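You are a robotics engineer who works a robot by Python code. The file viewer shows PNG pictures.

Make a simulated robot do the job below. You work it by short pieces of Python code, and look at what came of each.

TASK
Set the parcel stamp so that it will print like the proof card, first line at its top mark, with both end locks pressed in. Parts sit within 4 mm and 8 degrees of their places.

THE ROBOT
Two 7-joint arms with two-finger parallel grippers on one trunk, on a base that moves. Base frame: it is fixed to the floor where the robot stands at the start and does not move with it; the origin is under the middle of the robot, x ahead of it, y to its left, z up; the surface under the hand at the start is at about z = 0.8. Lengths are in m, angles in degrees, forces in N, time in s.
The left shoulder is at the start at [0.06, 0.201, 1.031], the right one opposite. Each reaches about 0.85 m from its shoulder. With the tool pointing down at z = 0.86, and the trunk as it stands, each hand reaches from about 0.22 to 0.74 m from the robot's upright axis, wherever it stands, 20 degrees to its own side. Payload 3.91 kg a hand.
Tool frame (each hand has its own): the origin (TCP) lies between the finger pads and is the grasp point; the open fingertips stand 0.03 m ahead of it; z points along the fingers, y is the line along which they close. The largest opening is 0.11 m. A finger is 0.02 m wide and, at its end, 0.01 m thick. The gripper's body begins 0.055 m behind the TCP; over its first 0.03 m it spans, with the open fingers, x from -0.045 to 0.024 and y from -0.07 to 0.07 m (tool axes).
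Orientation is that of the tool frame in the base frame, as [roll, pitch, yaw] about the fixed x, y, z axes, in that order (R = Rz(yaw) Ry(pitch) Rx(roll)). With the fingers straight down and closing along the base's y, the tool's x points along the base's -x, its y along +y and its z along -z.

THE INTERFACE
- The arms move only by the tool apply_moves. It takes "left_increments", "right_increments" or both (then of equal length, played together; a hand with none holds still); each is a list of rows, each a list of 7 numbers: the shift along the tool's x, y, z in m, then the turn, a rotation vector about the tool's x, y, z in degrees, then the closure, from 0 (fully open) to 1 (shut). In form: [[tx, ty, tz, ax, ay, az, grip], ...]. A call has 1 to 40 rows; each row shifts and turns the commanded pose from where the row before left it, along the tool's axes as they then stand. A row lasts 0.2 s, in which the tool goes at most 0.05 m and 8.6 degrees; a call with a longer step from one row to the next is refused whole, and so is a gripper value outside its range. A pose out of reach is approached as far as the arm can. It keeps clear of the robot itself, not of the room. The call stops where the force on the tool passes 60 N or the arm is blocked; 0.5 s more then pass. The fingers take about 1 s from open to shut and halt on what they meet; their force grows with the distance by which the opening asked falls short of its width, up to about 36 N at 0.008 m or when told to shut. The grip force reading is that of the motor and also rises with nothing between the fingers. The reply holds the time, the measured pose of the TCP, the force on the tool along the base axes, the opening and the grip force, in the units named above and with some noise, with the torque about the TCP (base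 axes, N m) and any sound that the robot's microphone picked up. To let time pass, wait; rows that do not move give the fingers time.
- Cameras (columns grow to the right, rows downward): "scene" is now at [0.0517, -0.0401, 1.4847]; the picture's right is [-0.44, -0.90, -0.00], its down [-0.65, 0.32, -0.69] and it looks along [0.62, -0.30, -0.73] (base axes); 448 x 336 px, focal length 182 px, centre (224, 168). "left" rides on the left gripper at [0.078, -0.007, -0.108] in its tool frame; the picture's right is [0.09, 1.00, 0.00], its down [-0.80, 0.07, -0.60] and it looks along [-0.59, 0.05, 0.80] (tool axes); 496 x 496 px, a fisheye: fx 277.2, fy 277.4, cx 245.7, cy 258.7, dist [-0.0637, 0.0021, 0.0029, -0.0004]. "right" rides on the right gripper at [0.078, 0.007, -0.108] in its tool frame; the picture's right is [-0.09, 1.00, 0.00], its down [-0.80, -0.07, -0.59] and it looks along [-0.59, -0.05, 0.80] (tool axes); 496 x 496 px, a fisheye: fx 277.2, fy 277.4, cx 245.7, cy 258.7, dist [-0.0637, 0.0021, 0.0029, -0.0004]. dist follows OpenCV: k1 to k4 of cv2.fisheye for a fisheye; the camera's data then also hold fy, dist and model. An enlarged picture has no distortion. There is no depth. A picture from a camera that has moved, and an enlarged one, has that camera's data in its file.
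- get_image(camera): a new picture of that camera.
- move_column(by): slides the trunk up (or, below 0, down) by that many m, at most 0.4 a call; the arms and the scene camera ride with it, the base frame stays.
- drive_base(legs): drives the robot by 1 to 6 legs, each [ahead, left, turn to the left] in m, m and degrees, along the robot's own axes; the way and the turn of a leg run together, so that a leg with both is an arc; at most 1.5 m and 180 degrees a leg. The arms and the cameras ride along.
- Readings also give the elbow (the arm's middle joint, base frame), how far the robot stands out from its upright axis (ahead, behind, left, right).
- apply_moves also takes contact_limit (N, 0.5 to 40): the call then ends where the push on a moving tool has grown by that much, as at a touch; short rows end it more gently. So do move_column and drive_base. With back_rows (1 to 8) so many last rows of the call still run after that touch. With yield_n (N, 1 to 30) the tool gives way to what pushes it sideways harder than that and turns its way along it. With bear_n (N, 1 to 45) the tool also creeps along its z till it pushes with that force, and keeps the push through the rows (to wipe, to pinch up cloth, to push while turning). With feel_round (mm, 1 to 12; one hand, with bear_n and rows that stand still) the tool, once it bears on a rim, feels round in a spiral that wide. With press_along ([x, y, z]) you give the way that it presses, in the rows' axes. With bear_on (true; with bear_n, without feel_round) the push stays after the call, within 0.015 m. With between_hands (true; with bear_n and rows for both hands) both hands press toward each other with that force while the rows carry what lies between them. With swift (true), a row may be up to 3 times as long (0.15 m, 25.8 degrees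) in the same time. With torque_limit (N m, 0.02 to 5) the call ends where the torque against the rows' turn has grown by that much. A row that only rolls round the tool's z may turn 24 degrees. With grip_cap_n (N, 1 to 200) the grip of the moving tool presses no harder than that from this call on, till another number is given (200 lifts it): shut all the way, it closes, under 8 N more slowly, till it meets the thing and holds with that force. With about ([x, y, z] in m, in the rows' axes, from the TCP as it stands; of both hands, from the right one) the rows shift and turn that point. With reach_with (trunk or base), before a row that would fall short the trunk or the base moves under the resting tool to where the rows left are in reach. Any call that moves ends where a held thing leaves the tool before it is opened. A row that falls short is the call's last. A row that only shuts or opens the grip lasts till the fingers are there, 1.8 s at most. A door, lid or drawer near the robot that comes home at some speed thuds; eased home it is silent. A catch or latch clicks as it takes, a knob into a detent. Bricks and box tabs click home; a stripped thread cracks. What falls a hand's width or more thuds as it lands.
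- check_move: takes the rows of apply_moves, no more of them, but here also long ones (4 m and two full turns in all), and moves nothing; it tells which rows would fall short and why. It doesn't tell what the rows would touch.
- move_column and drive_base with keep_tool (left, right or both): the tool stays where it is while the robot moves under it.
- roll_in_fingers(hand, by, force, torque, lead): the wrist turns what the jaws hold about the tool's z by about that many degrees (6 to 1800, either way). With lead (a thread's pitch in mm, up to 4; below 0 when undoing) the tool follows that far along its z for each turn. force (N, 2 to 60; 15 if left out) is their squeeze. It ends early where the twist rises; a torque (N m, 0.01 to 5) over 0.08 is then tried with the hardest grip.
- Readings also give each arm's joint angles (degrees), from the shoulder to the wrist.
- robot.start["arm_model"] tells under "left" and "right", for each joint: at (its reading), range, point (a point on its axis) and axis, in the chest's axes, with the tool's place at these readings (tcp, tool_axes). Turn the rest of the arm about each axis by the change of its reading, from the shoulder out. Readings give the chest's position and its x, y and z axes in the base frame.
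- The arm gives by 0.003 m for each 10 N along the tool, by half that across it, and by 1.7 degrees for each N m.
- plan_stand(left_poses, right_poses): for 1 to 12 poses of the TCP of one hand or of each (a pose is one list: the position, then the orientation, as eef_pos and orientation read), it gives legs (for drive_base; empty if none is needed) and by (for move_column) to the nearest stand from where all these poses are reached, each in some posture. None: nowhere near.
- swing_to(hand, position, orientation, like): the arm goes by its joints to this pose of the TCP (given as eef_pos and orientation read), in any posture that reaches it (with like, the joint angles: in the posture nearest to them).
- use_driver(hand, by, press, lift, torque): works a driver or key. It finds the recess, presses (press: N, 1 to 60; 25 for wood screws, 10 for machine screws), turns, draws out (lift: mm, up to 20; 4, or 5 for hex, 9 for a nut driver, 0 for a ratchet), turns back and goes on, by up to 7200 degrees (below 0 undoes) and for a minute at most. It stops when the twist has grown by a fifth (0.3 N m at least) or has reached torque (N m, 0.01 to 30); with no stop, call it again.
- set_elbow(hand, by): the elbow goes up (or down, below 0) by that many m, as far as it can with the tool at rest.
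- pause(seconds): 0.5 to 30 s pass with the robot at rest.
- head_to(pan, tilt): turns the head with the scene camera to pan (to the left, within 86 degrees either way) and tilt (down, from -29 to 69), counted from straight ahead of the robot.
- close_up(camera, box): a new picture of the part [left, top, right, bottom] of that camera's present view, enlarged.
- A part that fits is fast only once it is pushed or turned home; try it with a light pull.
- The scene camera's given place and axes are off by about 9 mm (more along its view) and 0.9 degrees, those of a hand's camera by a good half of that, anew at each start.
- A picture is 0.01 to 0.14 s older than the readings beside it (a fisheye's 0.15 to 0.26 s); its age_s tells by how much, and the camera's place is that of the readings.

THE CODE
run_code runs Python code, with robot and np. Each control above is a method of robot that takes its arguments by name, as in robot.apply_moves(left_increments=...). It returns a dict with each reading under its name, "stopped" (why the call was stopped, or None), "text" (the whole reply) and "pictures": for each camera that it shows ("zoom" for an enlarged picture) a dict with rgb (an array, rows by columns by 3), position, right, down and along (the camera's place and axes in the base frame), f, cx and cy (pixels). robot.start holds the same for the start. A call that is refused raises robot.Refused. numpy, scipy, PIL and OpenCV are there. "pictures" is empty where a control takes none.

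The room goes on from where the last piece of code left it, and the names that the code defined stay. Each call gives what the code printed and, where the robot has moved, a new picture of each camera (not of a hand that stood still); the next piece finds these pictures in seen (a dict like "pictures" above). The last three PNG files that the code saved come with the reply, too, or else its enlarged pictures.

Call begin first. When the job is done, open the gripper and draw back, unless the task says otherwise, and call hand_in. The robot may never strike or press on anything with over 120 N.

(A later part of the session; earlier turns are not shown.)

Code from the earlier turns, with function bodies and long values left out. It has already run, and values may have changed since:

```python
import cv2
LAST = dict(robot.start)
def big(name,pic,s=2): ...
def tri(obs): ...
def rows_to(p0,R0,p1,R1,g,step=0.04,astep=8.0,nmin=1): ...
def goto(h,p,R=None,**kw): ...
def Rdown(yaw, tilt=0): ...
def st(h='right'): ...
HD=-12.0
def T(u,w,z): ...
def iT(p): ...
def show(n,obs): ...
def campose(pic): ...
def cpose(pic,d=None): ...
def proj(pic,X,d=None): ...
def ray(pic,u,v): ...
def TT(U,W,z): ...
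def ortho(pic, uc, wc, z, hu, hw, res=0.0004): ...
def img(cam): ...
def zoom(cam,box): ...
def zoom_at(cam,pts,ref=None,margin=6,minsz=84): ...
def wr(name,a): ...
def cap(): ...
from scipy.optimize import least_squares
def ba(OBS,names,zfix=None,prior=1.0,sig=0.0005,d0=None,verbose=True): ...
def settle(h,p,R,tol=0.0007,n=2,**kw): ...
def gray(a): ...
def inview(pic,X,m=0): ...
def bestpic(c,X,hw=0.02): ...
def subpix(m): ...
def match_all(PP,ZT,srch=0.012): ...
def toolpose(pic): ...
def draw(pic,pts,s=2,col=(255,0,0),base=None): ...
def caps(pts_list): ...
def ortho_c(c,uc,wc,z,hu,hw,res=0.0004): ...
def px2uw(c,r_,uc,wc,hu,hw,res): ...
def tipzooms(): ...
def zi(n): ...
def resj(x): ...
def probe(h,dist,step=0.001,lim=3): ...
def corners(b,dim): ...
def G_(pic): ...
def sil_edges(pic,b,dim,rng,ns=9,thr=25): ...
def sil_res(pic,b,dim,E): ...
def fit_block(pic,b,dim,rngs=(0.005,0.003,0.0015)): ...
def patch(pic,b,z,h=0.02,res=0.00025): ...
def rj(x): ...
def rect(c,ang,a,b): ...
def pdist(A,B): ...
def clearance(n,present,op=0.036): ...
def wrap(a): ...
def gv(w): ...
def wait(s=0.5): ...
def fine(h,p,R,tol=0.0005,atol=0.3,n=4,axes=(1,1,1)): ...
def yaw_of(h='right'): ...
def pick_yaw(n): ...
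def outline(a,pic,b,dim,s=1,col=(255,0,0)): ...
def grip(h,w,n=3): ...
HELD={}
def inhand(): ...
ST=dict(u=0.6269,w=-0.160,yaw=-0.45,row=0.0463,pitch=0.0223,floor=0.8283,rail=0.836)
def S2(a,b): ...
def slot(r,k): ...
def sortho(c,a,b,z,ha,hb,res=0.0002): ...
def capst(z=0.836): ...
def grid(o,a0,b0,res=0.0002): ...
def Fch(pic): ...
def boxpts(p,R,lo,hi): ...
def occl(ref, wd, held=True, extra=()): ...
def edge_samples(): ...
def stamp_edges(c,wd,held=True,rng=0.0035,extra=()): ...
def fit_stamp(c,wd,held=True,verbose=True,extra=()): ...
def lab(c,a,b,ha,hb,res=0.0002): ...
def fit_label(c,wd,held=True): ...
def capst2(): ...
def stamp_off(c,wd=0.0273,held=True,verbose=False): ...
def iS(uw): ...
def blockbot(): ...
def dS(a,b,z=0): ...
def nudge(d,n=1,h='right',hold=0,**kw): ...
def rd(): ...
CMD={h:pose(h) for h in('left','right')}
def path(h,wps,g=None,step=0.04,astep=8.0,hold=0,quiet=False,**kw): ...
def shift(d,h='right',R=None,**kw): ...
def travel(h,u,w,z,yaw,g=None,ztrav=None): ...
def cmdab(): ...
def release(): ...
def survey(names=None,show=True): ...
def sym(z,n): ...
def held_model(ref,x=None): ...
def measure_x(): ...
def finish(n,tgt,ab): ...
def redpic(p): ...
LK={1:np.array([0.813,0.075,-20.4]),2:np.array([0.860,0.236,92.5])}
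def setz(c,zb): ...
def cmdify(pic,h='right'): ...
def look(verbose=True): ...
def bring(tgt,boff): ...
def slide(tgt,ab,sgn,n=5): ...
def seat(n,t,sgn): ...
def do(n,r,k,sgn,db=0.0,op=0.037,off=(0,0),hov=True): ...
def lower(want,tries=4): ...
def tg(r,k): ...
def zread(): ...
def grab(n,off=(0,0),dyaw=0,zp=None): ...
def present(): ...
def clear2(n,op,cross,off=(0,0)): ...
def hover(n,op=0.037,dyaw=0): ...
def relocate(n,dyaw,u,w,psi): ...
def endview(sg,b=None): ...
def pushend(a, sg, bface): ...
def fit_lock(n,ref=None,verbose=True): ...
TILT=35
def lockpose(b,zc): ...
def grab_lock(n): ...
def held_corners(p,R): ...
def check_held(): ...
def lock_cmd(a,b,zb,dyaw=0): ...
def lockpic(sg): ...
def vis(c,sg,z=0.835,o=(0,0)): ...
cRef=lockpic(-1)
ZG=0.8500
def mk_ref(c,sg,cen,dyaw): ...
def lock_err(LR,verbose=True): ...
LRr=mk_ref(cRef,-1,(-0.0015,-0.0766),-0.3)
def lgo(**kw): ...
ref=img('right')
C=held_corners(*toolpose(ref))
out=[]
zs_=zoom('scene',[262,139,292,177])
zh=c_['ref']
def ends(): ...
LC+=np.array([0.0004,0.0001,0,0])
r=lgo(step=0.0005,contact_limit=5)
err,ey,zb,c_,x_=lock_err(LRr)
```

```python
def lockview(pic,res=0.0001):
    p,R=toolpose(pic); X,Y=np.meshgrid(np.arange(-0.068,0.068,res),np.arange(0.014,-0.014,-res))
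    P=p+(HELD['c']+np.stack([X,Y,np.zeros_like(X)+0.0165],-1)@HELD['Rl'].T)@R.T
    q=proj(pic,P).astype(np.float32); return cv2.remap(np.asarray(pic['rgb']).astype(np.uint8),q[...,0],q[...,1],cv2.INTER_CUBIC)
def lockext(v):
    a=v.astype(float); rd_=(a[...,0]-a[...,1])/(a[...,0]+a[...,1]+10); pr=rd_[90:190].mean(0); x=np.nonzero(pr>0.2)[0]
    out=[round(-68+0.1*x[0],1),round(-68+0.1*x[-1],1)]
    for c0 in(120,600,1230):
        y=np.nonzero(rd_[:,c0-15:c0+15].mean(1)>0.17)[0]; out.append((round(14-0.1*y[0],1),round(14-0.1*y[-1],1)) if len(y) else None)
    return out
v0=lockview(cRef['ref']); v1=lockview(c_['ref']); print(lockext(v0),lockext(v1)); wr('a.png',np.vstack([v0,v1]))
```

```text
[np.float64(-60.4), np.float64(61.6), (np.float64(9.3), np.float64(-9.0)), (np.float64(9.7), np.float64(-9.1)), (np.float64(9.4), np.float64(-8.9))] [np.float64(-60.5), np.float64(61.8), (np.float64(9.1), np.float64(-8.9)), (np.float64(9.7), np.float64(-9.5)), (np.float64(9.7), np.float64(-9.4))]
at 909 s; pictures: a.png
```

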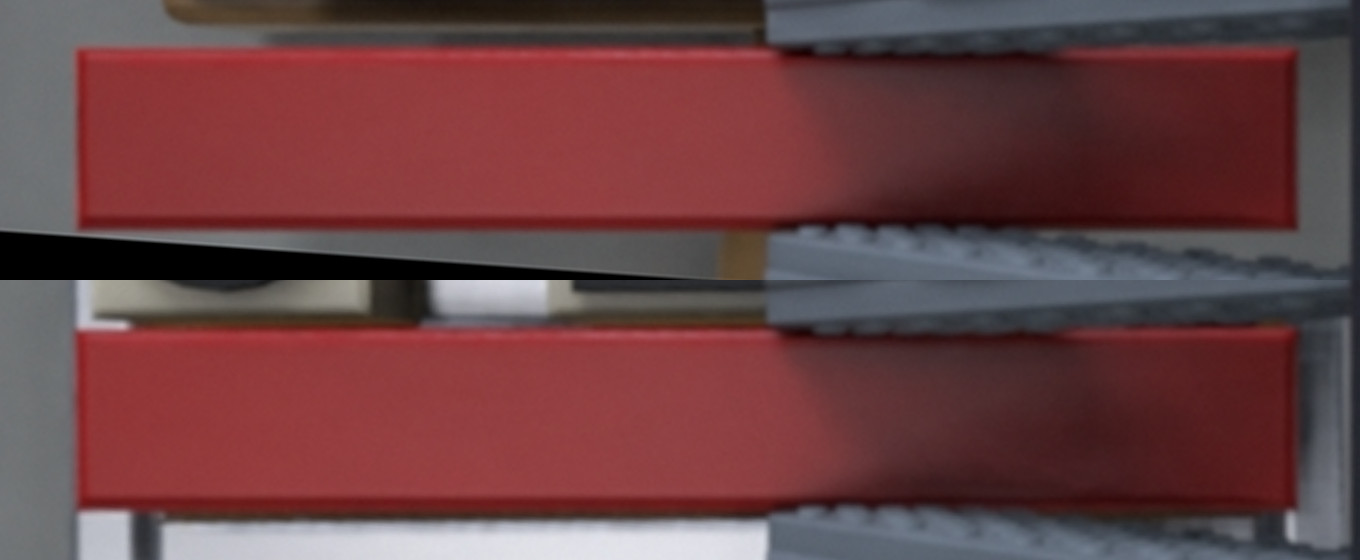

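```python
print(CMD['right'][0],lock_cmd(*LC)[0])
LC[2]+=CMD['right'][0][2]-lock_cmd(*LC)[0][2]; print(LC)
for i in range(4):
    LC[0]-=0.0005; r=lgo(contact_limit=6); wait(1.0); lock_err(LRr)
```

```text
[ 0.5977 -0.3708  0.8719] [ 0.5977 -0.3708  0.8713]
[ 0.0002 -0.0782  0.8326 -0.5529]
lock err a,b [-1.34 -0.23] yaw 0.26 zb 0.8328 ends z [0.8323 0.8332] n 7 rms 0.08 outline [-0.12 -0.19  0.43] 21 F [0.02, 1.53, 1.28]
lock err a,b [-1.35 -0.2 ] yaw 0.32 zb 0.8328 ends z [0.8323 0.8332] n 7 rms 0.07 outline [-0.13 -0.18  0.5 ] 19 F [0.48, 1.3, 1.45]
lock err a,b [-1.35 -0.22] yaw 0.30 zb 0.8328 ends z [0.8323 0.8332] n 7 rms 0.08 outline [-0.13 -0.19  0.49] 20 F [-0.29, 1.25, 1.6]
lock err a,b [-1.68 -0.29] yaw 0.28 zb 0.8335 ends z [0.8332 0.8339] n 7 rms 0.06 outline [-0.06 -0.17  0.55] 20 F [1.84, -0.65, 1.94]
at 919 s; pictures: scene, 1864_zoom.png, 1869_zoom.png, 1874_zoom.png
```

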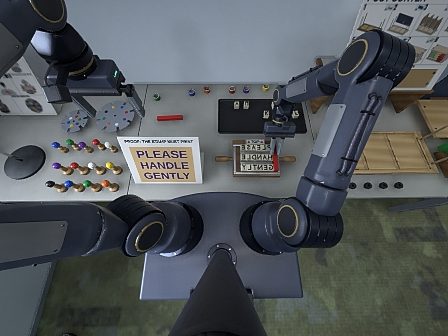

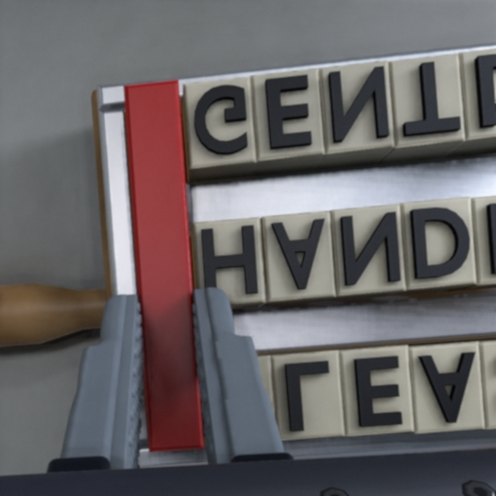

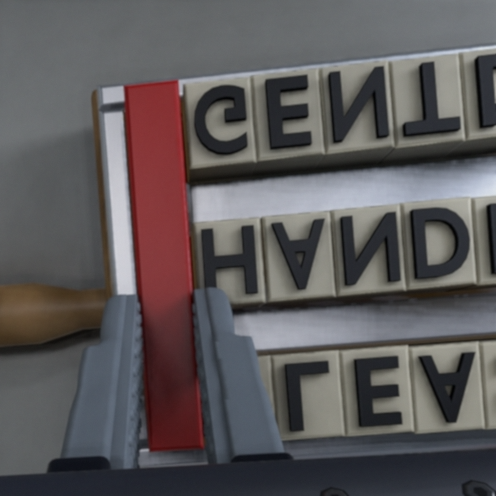

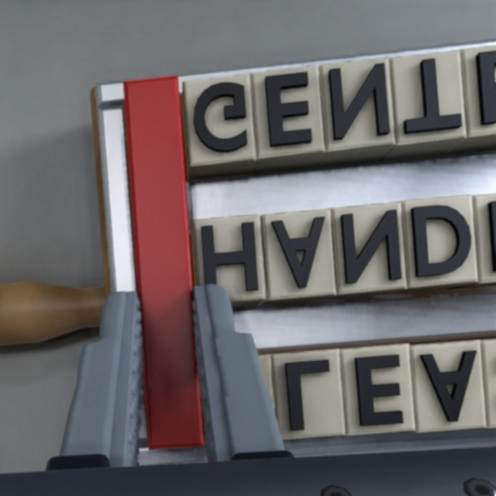

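```python
LC[0]+=0.0008; LC[2]+=0.0008; lgo(contact_limit=6); wait(1.0); lock_err(LRr)
r=grip('right',0.0235,5); wait(0.8); print(r['text'].split('\n')[-3:]); st()
shift([0,0,0.012],step=0.002,contact_limit=5); shift([0,0,0.025],step=0.008); wait(0.8)
big('a.png',lockpic(-1)['ref']); big('b.png',zoom('scene',[262,139,292,177]),3)
```

```text
lock err a,b [-1.73 -0.24] yaw 0.17 zb 0.8340 ends z [0.8337 0.8344] n 7 rms 0.07 outline [-0.06 -0.21  0.42] 21 F [0.31, -0.27, -0.25]
['chest position: [0.2758, -0.0691, 1.1004]', 'chest axes: [[0.9776, -0.2104, -0.0016], [0.2104, 0.9776, -0.0002], [0.0016, -0.0002, 1.0]]', 'head pan, tilt: [0.1, 68.7]']
right 923.7 [0.5957, -0.3688, 0.8732] [179.8, -35.3, 166.9] F [0.5, 0.1, -0.4] w 0.0237 gf 0.1 J [1.8, 51.2, -6.0, 95.1, -16.0, 69.2, 11.1] el [0.5301, -0.4116, 1.2958] chest [0.2758, -0.0691, 1.1004]
at 929 s; pictures: scene, right, a.png, b.png
```

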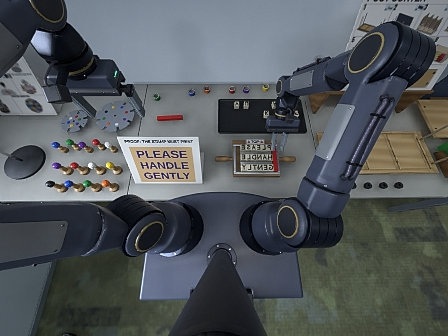

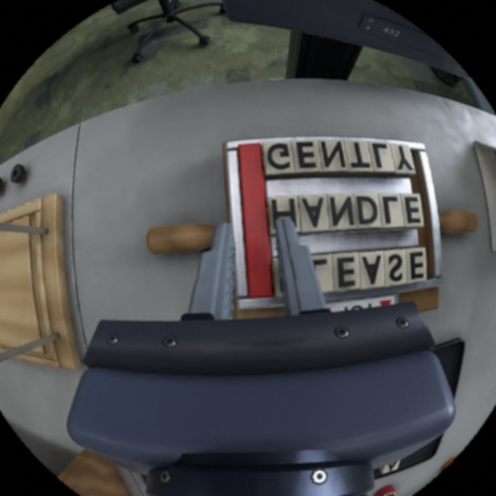

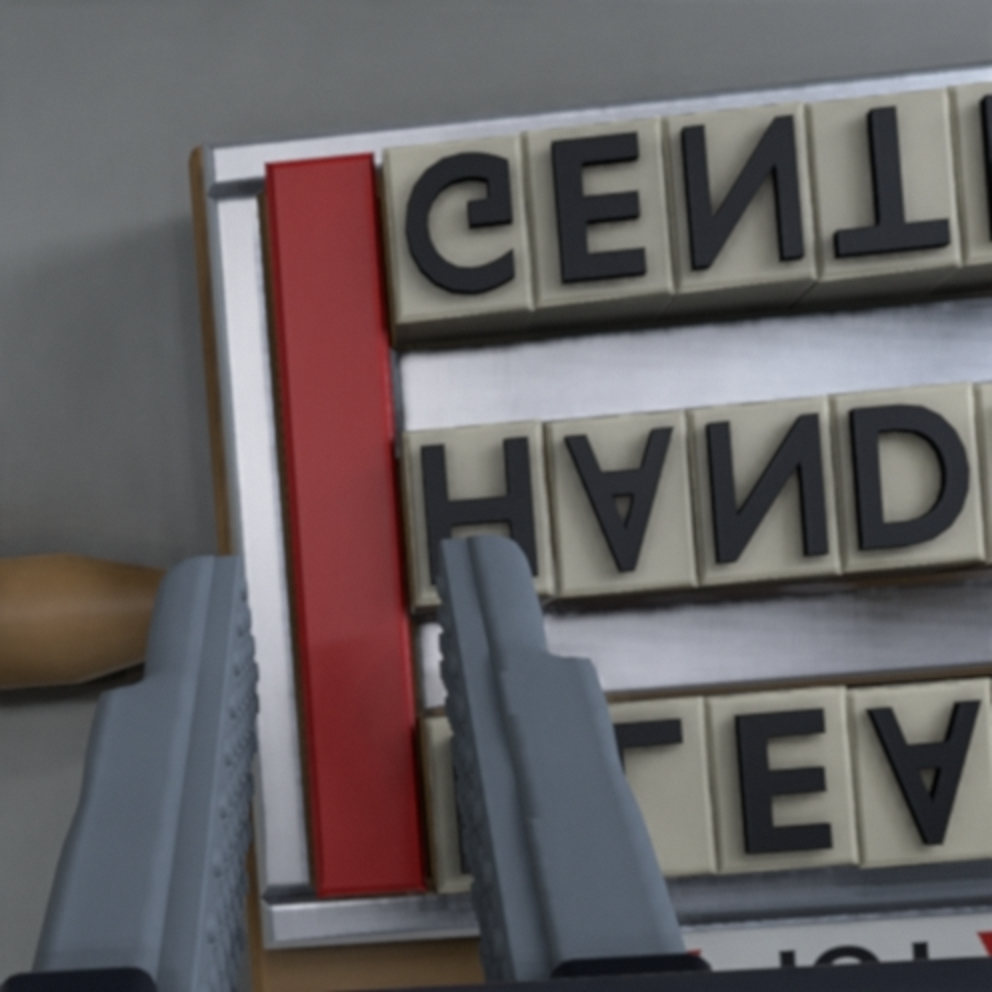

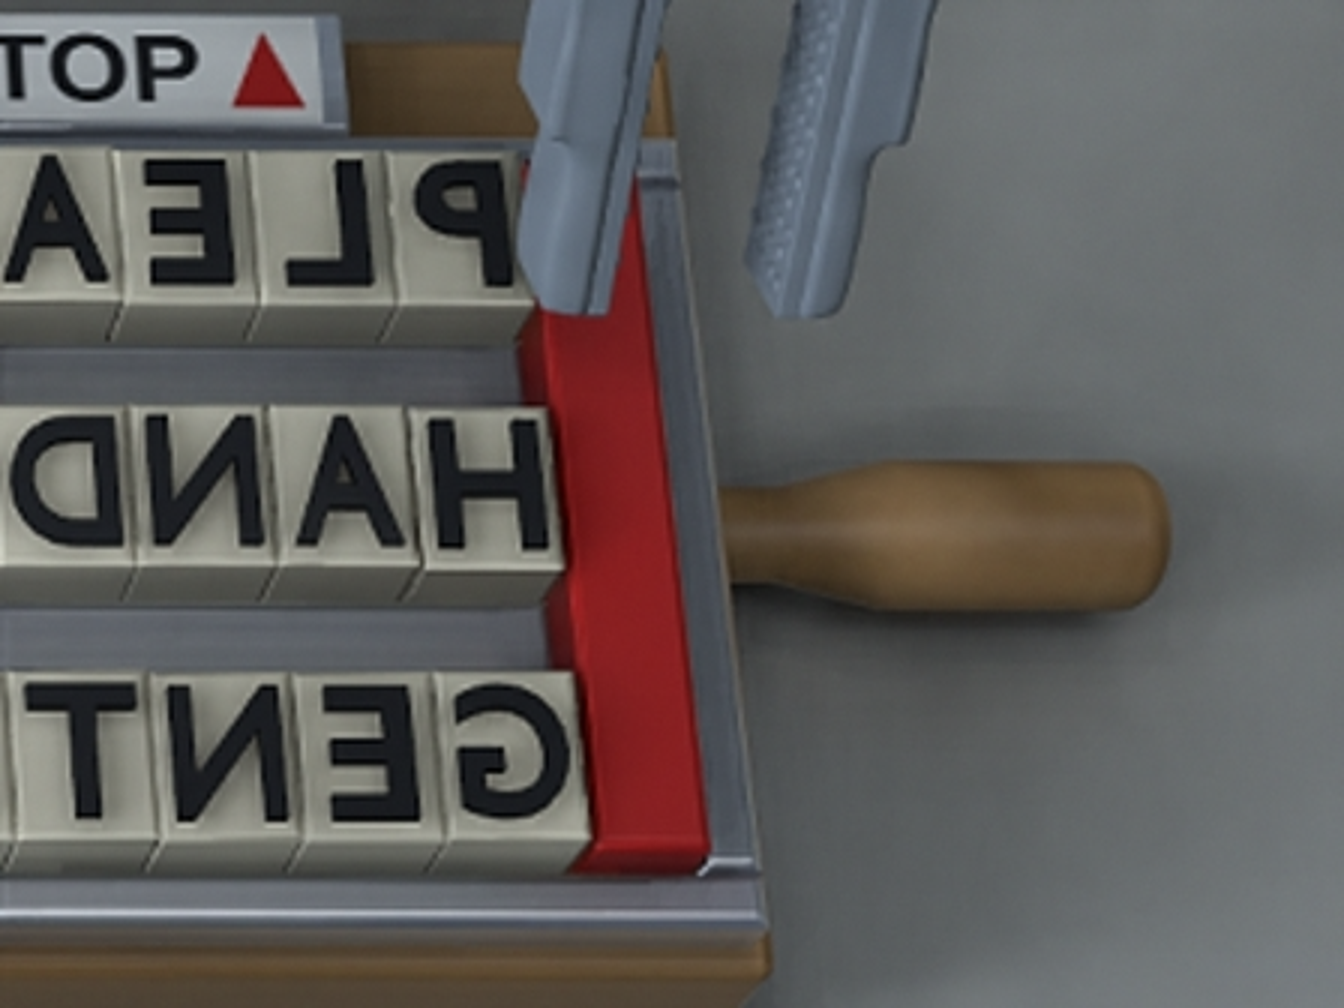

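```python
LK[2]=np.array([0.857,0.237,-87.5]); LD=np.array([0.1216,0.018,0.8165,0.800])
p,R=lockpose(LK[2],0.885); q=iT(CMD['right'][0]); z_=p[2]; print(iT(p))
rows=rows_to(*CMD['right'],T(0.80,-0.10,z_),Rdown(HD-45,TILT),0.7,step=1,astep=170)+rows_to(T(0.80,-0.10,z_),Rdown(HD-45,TILT),p,R,0.7,step=1,astep=170)+rows_to(p,R,p-[0,0,0.076],R,0.7,step=1)
print(robot.check_move(right_increments=rows)['text'])
path('right',[(T(q[0],q[1],z_),None,0.015),(T(0.80,-0.10,z_),Rdown(HD-45,TILT),0.03),(T(0.845,0.06,z_),R,0.03),(p,R,0.02)],astep=5,hold=1,g=gv(0.034))
wait(0.8); wr('a.png',fit_lock(2)); st()
```

```text
[0.8585 0.2025 0.9153]
every row is in reach
lock 2 [  0.856    0.2332 -86.3313] [-1.   -3.77  1.17] 0.08 27 [-0.3  0.2  0.4] [1.5 0.2 0.8]
right 935.9 [0.8834, 0.0198, 0.9161] [-179.6, -35.1, 80.2] F [0.2, 0.8, -0.1] w 0.0336 gf 0.1 J [-30.9, 79.6, -7.9, 45.6, 27.9, 51.9, 100.8] el [0.5988, -0.2039, 1.215] chest [0.2775, -0.0683, 1.0997]
at 936 s; pictures: scene, right, a.png
```

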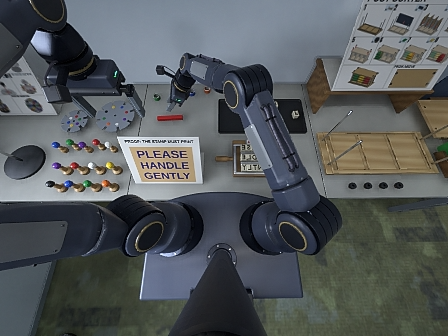

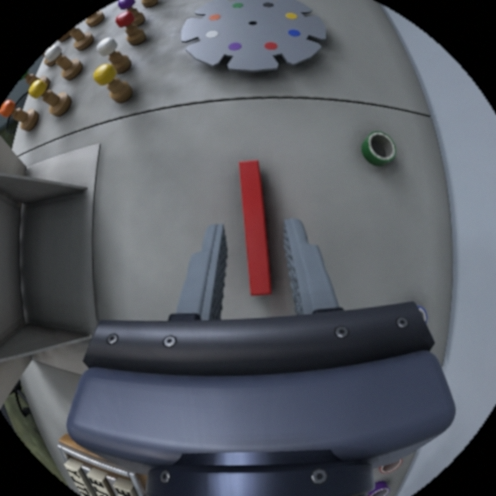

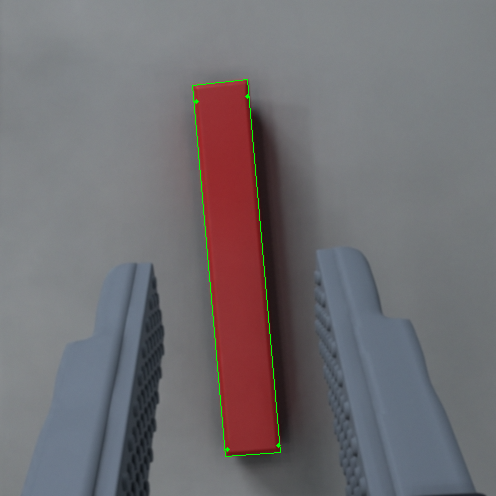

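```python
im=grab_lock(2)
if im is not None:
    shift([0,0,0.012],step=0.003); shift([0,0,0.063],step=0.012); wait(0.8)
    ref=img('right'); z=zoom_at('right',held_corners(*toolpose(ref)),ref,margin=15); ex=lockext(lockview(z)); print(ex)
    HELD['c']=HELD['c']+HELD['Rl']@np.array([(ex[0]+ex[1])/2000,(sum(ex[2])+sum(ex[4]))/4000,0])
    i1=check_held()
    p,R=lock_cmd(0,0.115,0.875); q=iT(CMD['right'][0]); z_=p[2]
    path('right',[(T(q[0],q[1],z_),None,0.015),(T(0.845,0.04,z_),None,0.02),(T(0.80,-0.07,z_),Rdown(HD-45,TILT),0.02),(T(0.73,-0.06,z_),R,0.02),(p,R,0.015)],astep=4,hold=1)
    p,R=lock_cmd(0,0.115,0.856); goto('right',p,R,step=0.006,contact_limit=5,hold=1)
    i2=check_held(); st(); wr('b.png',np.hstack([i1,i2]))
    cRefL=lockpic(1); wr('a.png',vis(cRefL,1))
```

```text
lock 2 [  0.8562   0.2343 -86.119 ] [0.25 1.12 0.21] 0.15 27 [-1.5  0.9  0.5] [ 0.2 -0.7  0.7]
lock 2 [  0.8558   0.2342 -86.3996] [-0.43 -0.19 -0.28] 0.04 27 [0.1 0.7 0.1] [1.  1.9 1. ]
right 946.0 [0.8805, 0.0167, 0.8393] [-179.6, -35.1, 81.1] F [-0.2, -0.1, -0.2] w 0.0166 gf 24.1 J [-27.6, 87.8, -6.4, 42.5, 28.3, 48.1, 95.8] el [0.6131, -0.2018, 1.1647] chest [0.2776, -0.0683, 1.0997]
e 0.0005597853641871042 0.0009613147890258356 corner z 0.8093964263050272
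lock 2 [  0.8555   0.2336 -86.2457] [-0.29 -0.52  0.15] 0.14 30 [-0.4  0.7  0.2] [-0.3 -0.3  0.5]
[np.float64(-61.2), np.float64(60.8), (np.float64(9.2), np.float64(-8.9)), (np.float64(9.1), np.float64(-9.0)), (np.float64(8.8), np.float64(-9.0))]
right 960.2 [0.6388, -0.1806, 0.8961] [-179.8, -35.5, 166.9] F [0.1, -0.6, -0.8] w 0.0166 gf 24.3 J [-18.0, 59.5, 0.5, 87.7, -5.0, 72.5, 29.0] el [0.566, -0.3125, 1.291] chest [0.2772, -0.0688, 1.0997]
at 961 s; pictures: scene, right, b.png, a.png
```

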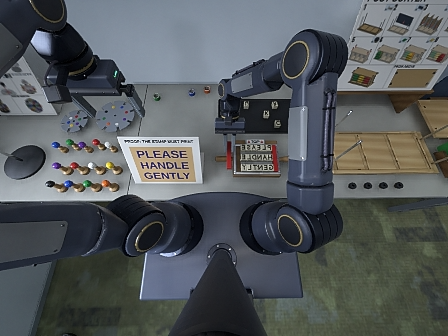

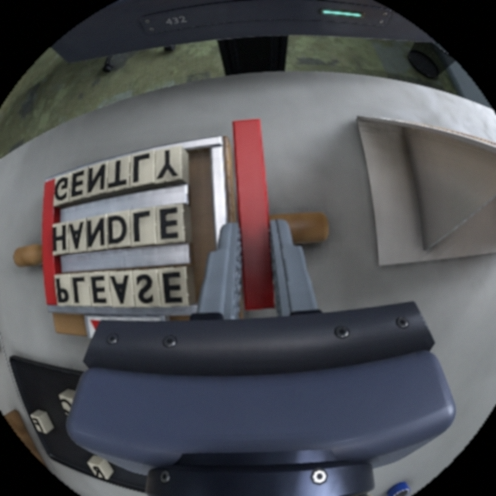

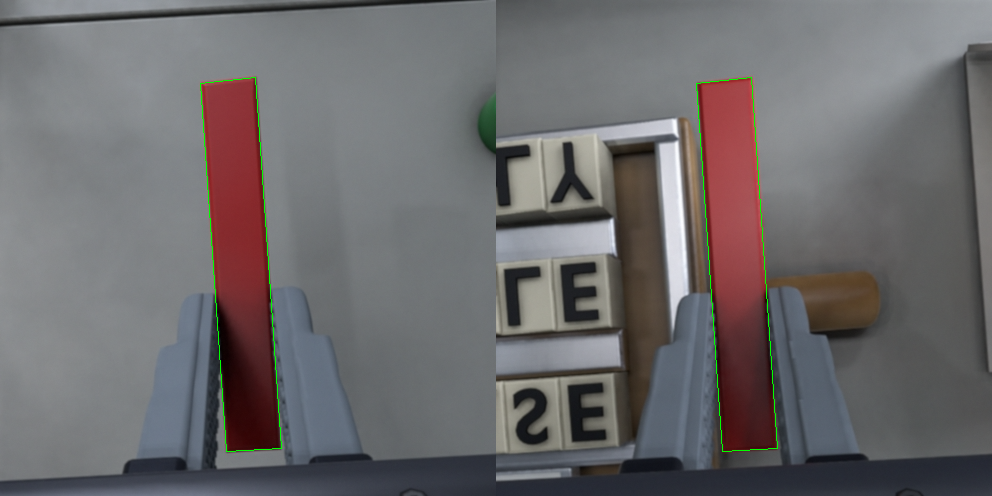

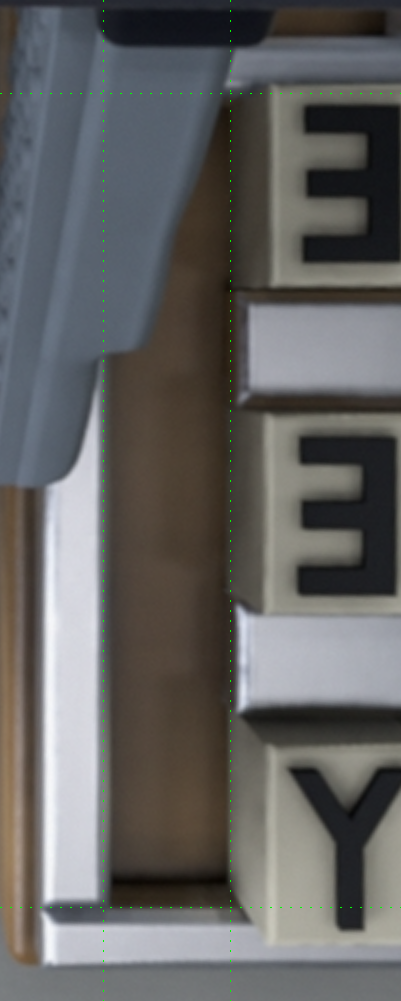

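```python
LRl=mk_ref(cRefL,1,(-0.0004,0.0761),-0.1)
LC=np.array([-0.0005,0.078,0.856,-0.2]); lgo(step=0.008,contact_limit=5)
err,ey,zb,c_,x_=lock_err(LRl)
LC+=np.array([-0.8*err[0],0.9*(0.0013-err[1]),0,-0.8*ey]); lgo(step=0.003,contact_limit=5)
err,ey,zb,c_,x_=lock_err(LRl)
if err[1]>0.0003:
    LC[2]=0.840; r=lgo(step=0.002,contact_limit=4)
    for i in range(5):
        err,ey,zb,c_,x_=lock_err(LRl)
        if r['stopped'] or (abs(err[0])<0.0005 and abs(err[1])<0.00035 and abs(ey)<0.25): break
        LC+=np.array([-0.7*err[0],-0.8*err[1],0,-0.6*ey]); r=lgo(step=0.002,contact_limit=4)
print(LC); big('a.png',c_['ref'])
```

```text
lock err a,b [-1.13  3.69] yaw -0.14 zb 0.8559 ends z [0.8554 0.8564] n 7 rms 0.04 outline [-0.32  0.11 -0.07] 27 F [0.1, -0.17, -0.47]
lock err a,b [-0.19  1.51] yaw -0.16 zb 0.8566 ends z [0.856  0.8571] n 7 rms 0.16 outline [-0.35  0.22 -0.08] 26 F [-0.29, 0.24, -0.14]
lock err a,b [-0.    1.62] yaw -0.29 zb 0.8405 ends z [0.84   0.8409] n 7 rms 0.19 outline [-0.32  0.21 -0.19] 27 F [0.06, 0.22, -0.17]
lock err a,b [-0.26  0.19] yaw -0.62 zb 0.8400 ends z [0.8394 0.8406] n 7 rms 0.16 outline [-0.36  0.37 -0.48] 24 F [-0.05, 0.2, -0.65]
lock err a,b [-0.34 -0.1 ] yaw 0.66 zb 0.8403 ends z [0.8401 0.8405] n 7 rms 0.16 outline [-0.2   0.18 -0.11] 22 F [0.45, 0.17, -0.52]
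lock err a,b [ 0.65 -0.23] yaw -0.22 zb 0.8401 ends z [0.8399 0.8403] n 7 rms 0.22 outline [-0.22  0.3  -0.49] 25 F [-0.1, -0.04, -0.21]
lock err a,b [-0.02 -0.79] yaw -0.45 zb 0.8395 ends z [0.8392 0.8397] n 7 rms 0.16 outline [ 0.37  0.44 -0.64] 23 F [0.16, 0.31, -0.26]
[0.0004 0.0753 0.84   0.4646]
at 976 s; pictures: scene, right, a.png
```

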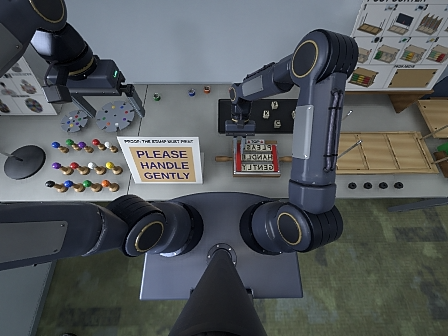

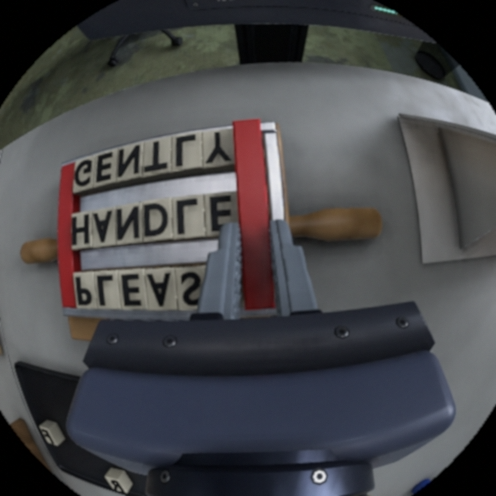

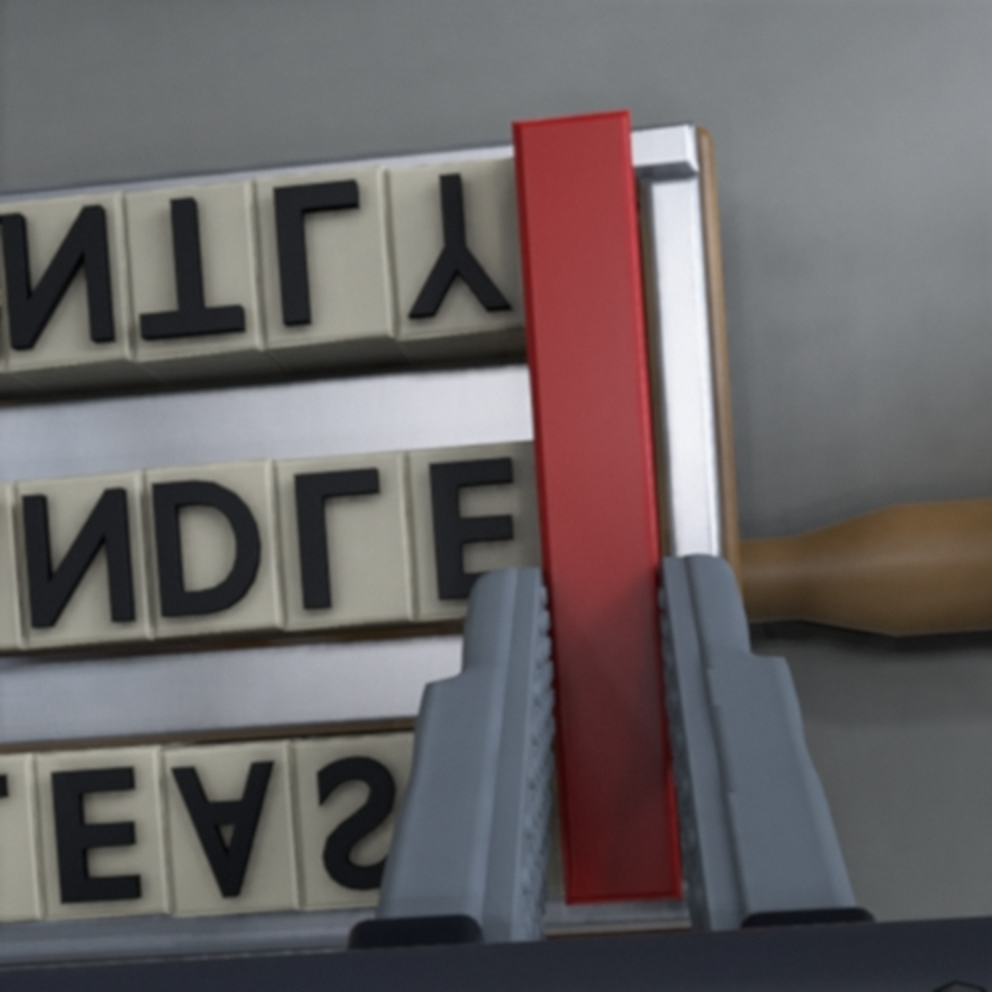

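```python
def lock_err(LR,verbose=True):
    c=lockpic(LR['sg']); M=[]
    for a,b,t in LR['tp']:
        mx,cc,rr=subpix(cv2.matchTemplate(gray(sortho(c,a,b,ZG,0.018,0.0145)),t,cv2.TM_CCOEFF_NORMED))
        if mx>0.85: M.append((a,b,0.005-rr*0.0002,0.005-cc*0.0002))
    M=np.array(M); cen=LR['cen']
    f=lambda x:np.r_[x[0]-x[2]*(M[:,1]-cen[1])-M[:,2],x[1]+x[2]*(M[:,0]-cen[0])-M[:,3]]*1000
    x=least_squares(f,np.zeros(3),loss='soft_l1',f_scale=0.2,x_scale=[.001,.001,.01]).x
    p,R=toolpose(c['ref']); C=held_corners(p,R); Rl=R@HELD['Rl']; yaw=wrap(np.degrees(np.arctan2(Rl[1,0],Rl[0,0]))-HD); zb=C[4:,2].mean()
    err=iS(iT(C[4:].mean(0)))-(cen+x[:2]); ey=yaw-(ST['yaw']+LR['dyaw']+np.degrees(x[2]))
    if verbose: print('lock err a,b',(err*1000).round(2),'yaw %.2f'%ey,'zb %.4f'%zb,'n',len(M),'res b',f(x)[len(M):].round(2),'ext',np.array(lockext(lockview(c['ref']))[:2]),'F',LAST['right_mean force'])
    return err,ey,zb,c,x
for i in range(5):
    err,ey,zb,c_,x_=lock_err(LRl)
    if abs(err[0])<0.0005 and abs(err[1])<0.00035 and abs(ey)<0.3: break
    LC+=np.array([-0.6*err[0],-0.7*err[1],0,-0.5*ey if abs(ey)>0.3 else 0]); r=lgo(step=0.002,contact_limit=4)
LC[2]=0.8335; r=lgo(step=0.0007,contact_limit=4); print(r['right_force'])
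err,ey,zb,c_,x_=lock_err(LRl); big('a.png',c_['ref']); big('b.png',zoom('scene',[222,139,252,177]),3)
```

```text
lock err a,b [-0.43  0.36] yaw 0.19 zb 0.8402 n 7 res b [-0.17 -0.02  0.34  0.4  -0.26 -0.05  0.  ] ext [-61.   61.2] F [0.12, 0.18, -0.16]
lock err a,b [0.64 0.48] yaw 0.19 zb 0.8403 n 7 res b [-0.19  0.01  0.32  0.42 -0.34 -0.08  0.02] ext [-61.   61.2] F [0.06, -0.08, -0.37]
lock err a,b [-0.58 -0.18] yaw 0.21 zb 0.8403 n 7 res b [-0.15 -0.02  0.34  0.41 -0.26 -0.06  0.01] ext [-61.   61.2] F [0.21, -0.09, -0.19]
lock err a,b [-0.58 -0.21] yaw 0.21 zb 0.8403 n 7 res b [-0.15 -0.02  0.34  0.4  -0.26 -0.06  0.01] ext [-61.   61.2] F [-0.12, -0.01, -0.64]
lock err a,b [0.32 0.33] yaw 0.21 zb 0.8398 n 7 res b [-0.15 -0.02  0.35  0.4  -0.26 -0.05 -0.  ] ext [-61.   61.2] F [-0.02, 0.18, -0.47]
[-0.1, 0.5, 0.1]
lock err a,b [1.01 1.26] yaw 0.20 zb 0.8345 n 7 res b [-0.24  0.04  0.3   0.41 -0.32 -0.11  0.04] ext [-60.9  61.3] F [-0.61, -0.16, 0.57]
at 987 s; pictures: scene, right, a.png, b.png
```

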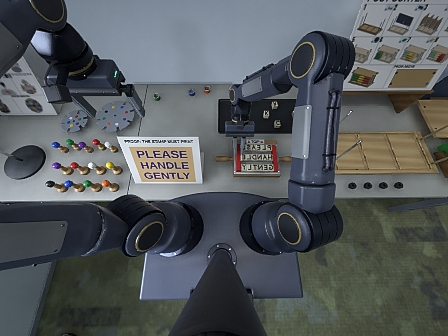

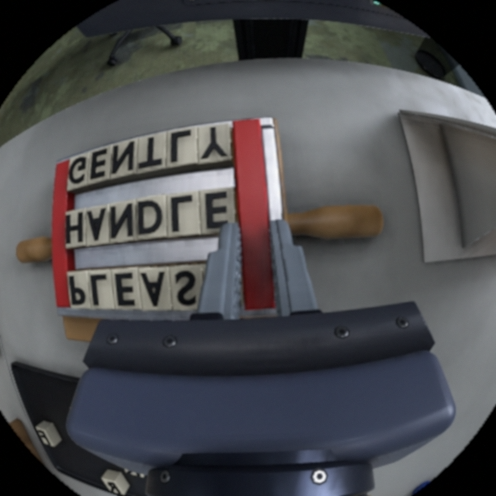

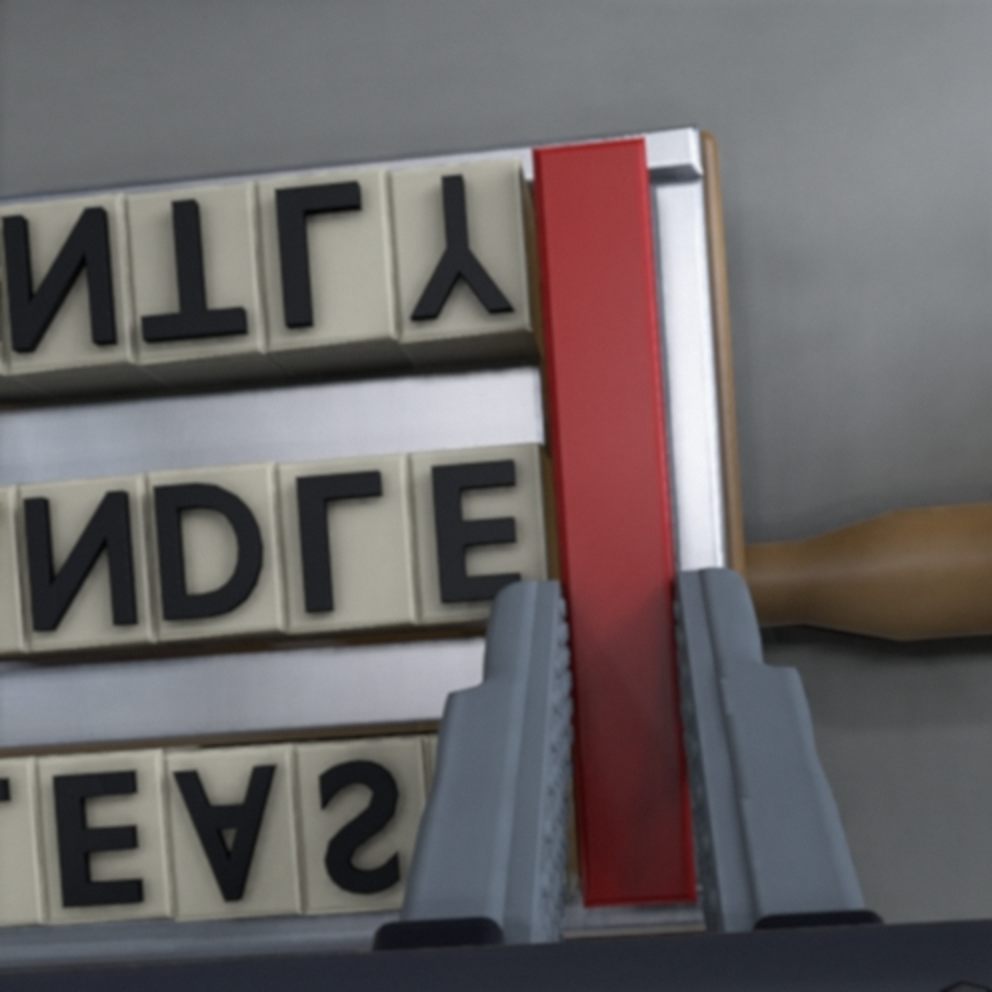

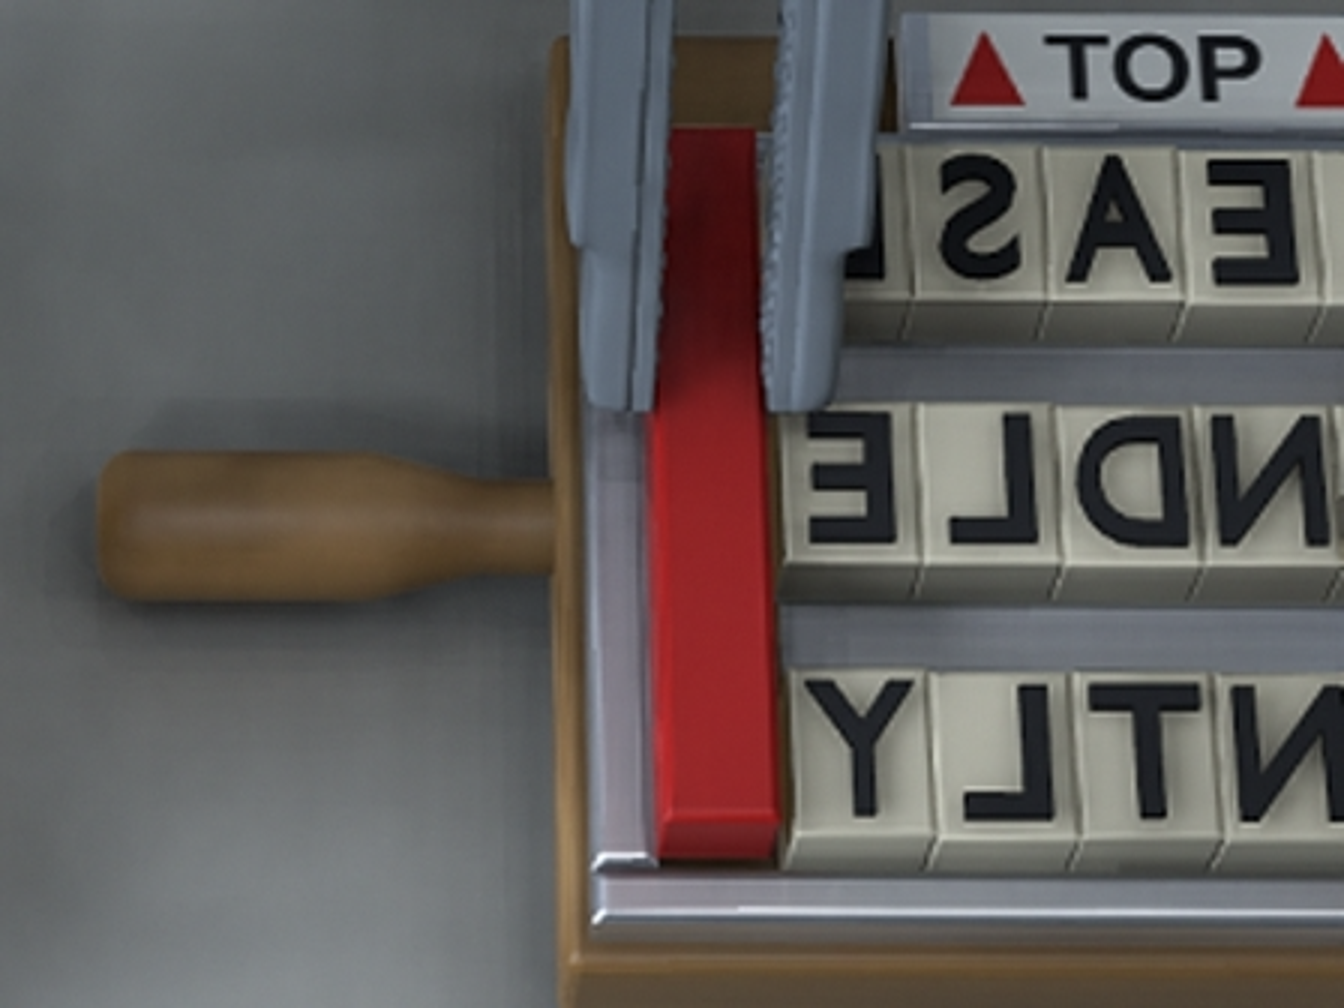

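```python
for i in range(4):
    e=err-np.array([-0.0002,0.0001])
    if abs(e[0])<0.0005 and abs(e[1])<0.0004: break
    LC+=np.array([-0.7*e[0],-0.7*e[1],0,0]); r=lgo(step=0.001,contact_limit=4); err,ey,zb,c_,x_=lock_err(LRl)
LC[2]-=0.0013; r=lgo(step=0.0005,contact_limit=4)
err,ey,zb,c_,x_=lock_err(LRl); big('a.png',c_['ref']); big('b.png',zoom('scene',[222,139,252,177]),3)
```

```text
lock err a,b [-0.1   0.15] yaw 0.18 zb 0.8340 n 7 res b [-0.23  0.03  0.33  0.41 -0.27 -0.09  0.02] ext [-61.   61.3] F [0.22, 0.08, -0.65]
lock err a,b [-0.35 -0.17] yaw 0.14 zb 0.8334 n 7 res b [-0.21  0.01  0.35  0.4  -0.2  -0.07 -0.  ] ext [-61.   61.3] F [0.29, 0.55, 0.6]
at 990 s; pictures: scene, a.png, b.png
```

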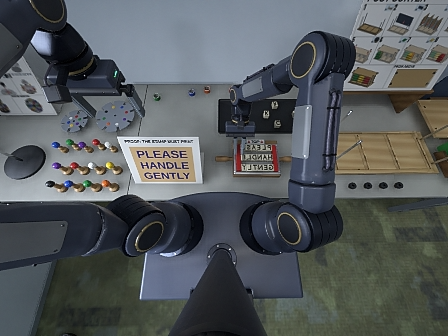

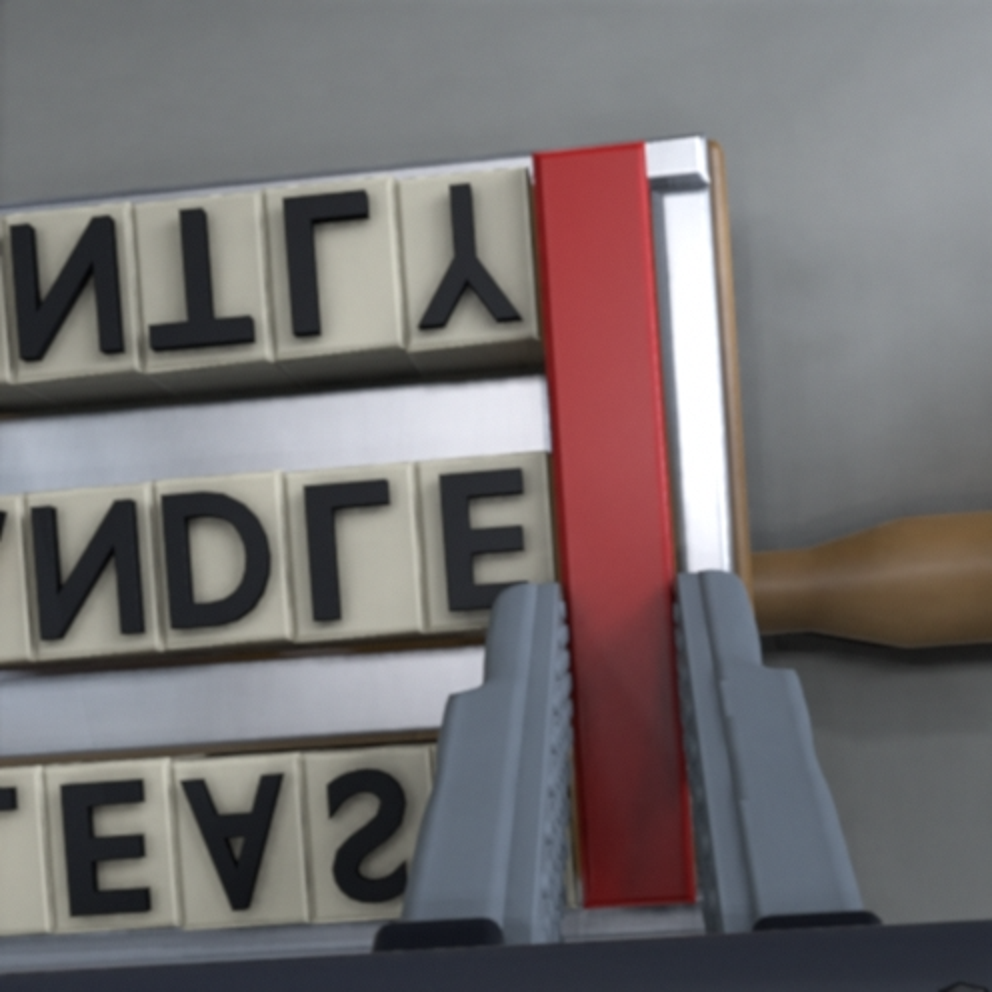

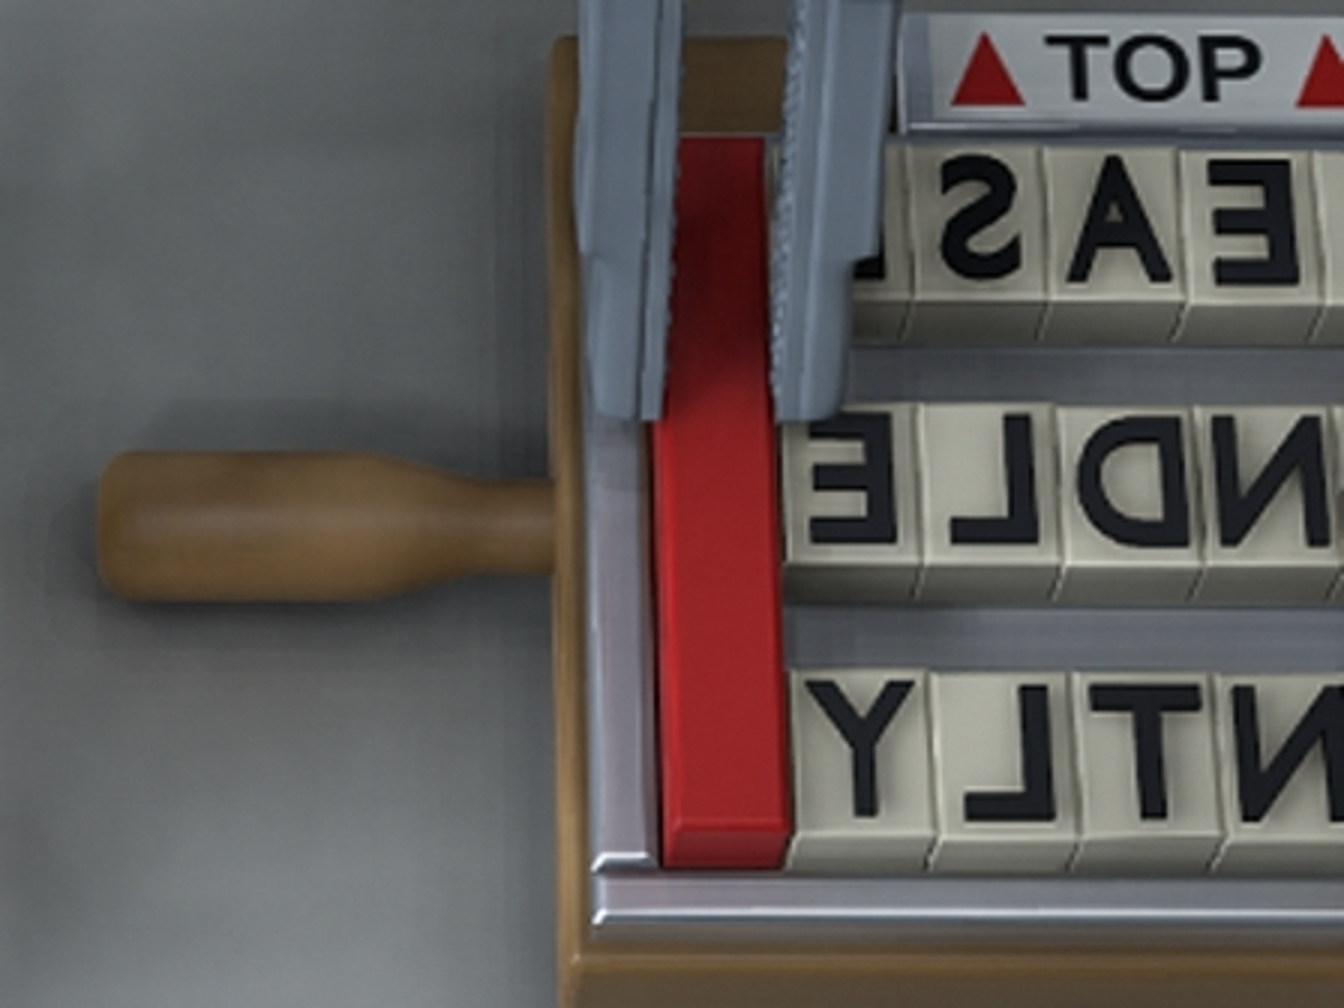

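```python
r=grip('right',0.0235,5); wait(0.8); st()
shift([0,0,0.012],step=0.002,contact_limit=5); shift([0,0,0.025],step=0.008); wait(0.8)
big('a.png',lockpic(1)['ref']); big('b.png',zoom('scene',[222,139,252,177]),3)
```

```text
right 992.7 [0.6303, -0.2215, 0.8728] [179.7, -35.3, 168.0] F [0.1, 0.5, 0.2] w 0.0237 gf 0.0 J [-13.8, 59.6, -1.4, 90.5, -7.6, 69.2, 24.3] el [0.5703, -0.3316, 1.2843] chest [0.2772, -0.0689, 1.1012]
at 998 s; pictures: scene, right, a.png, b.png
```

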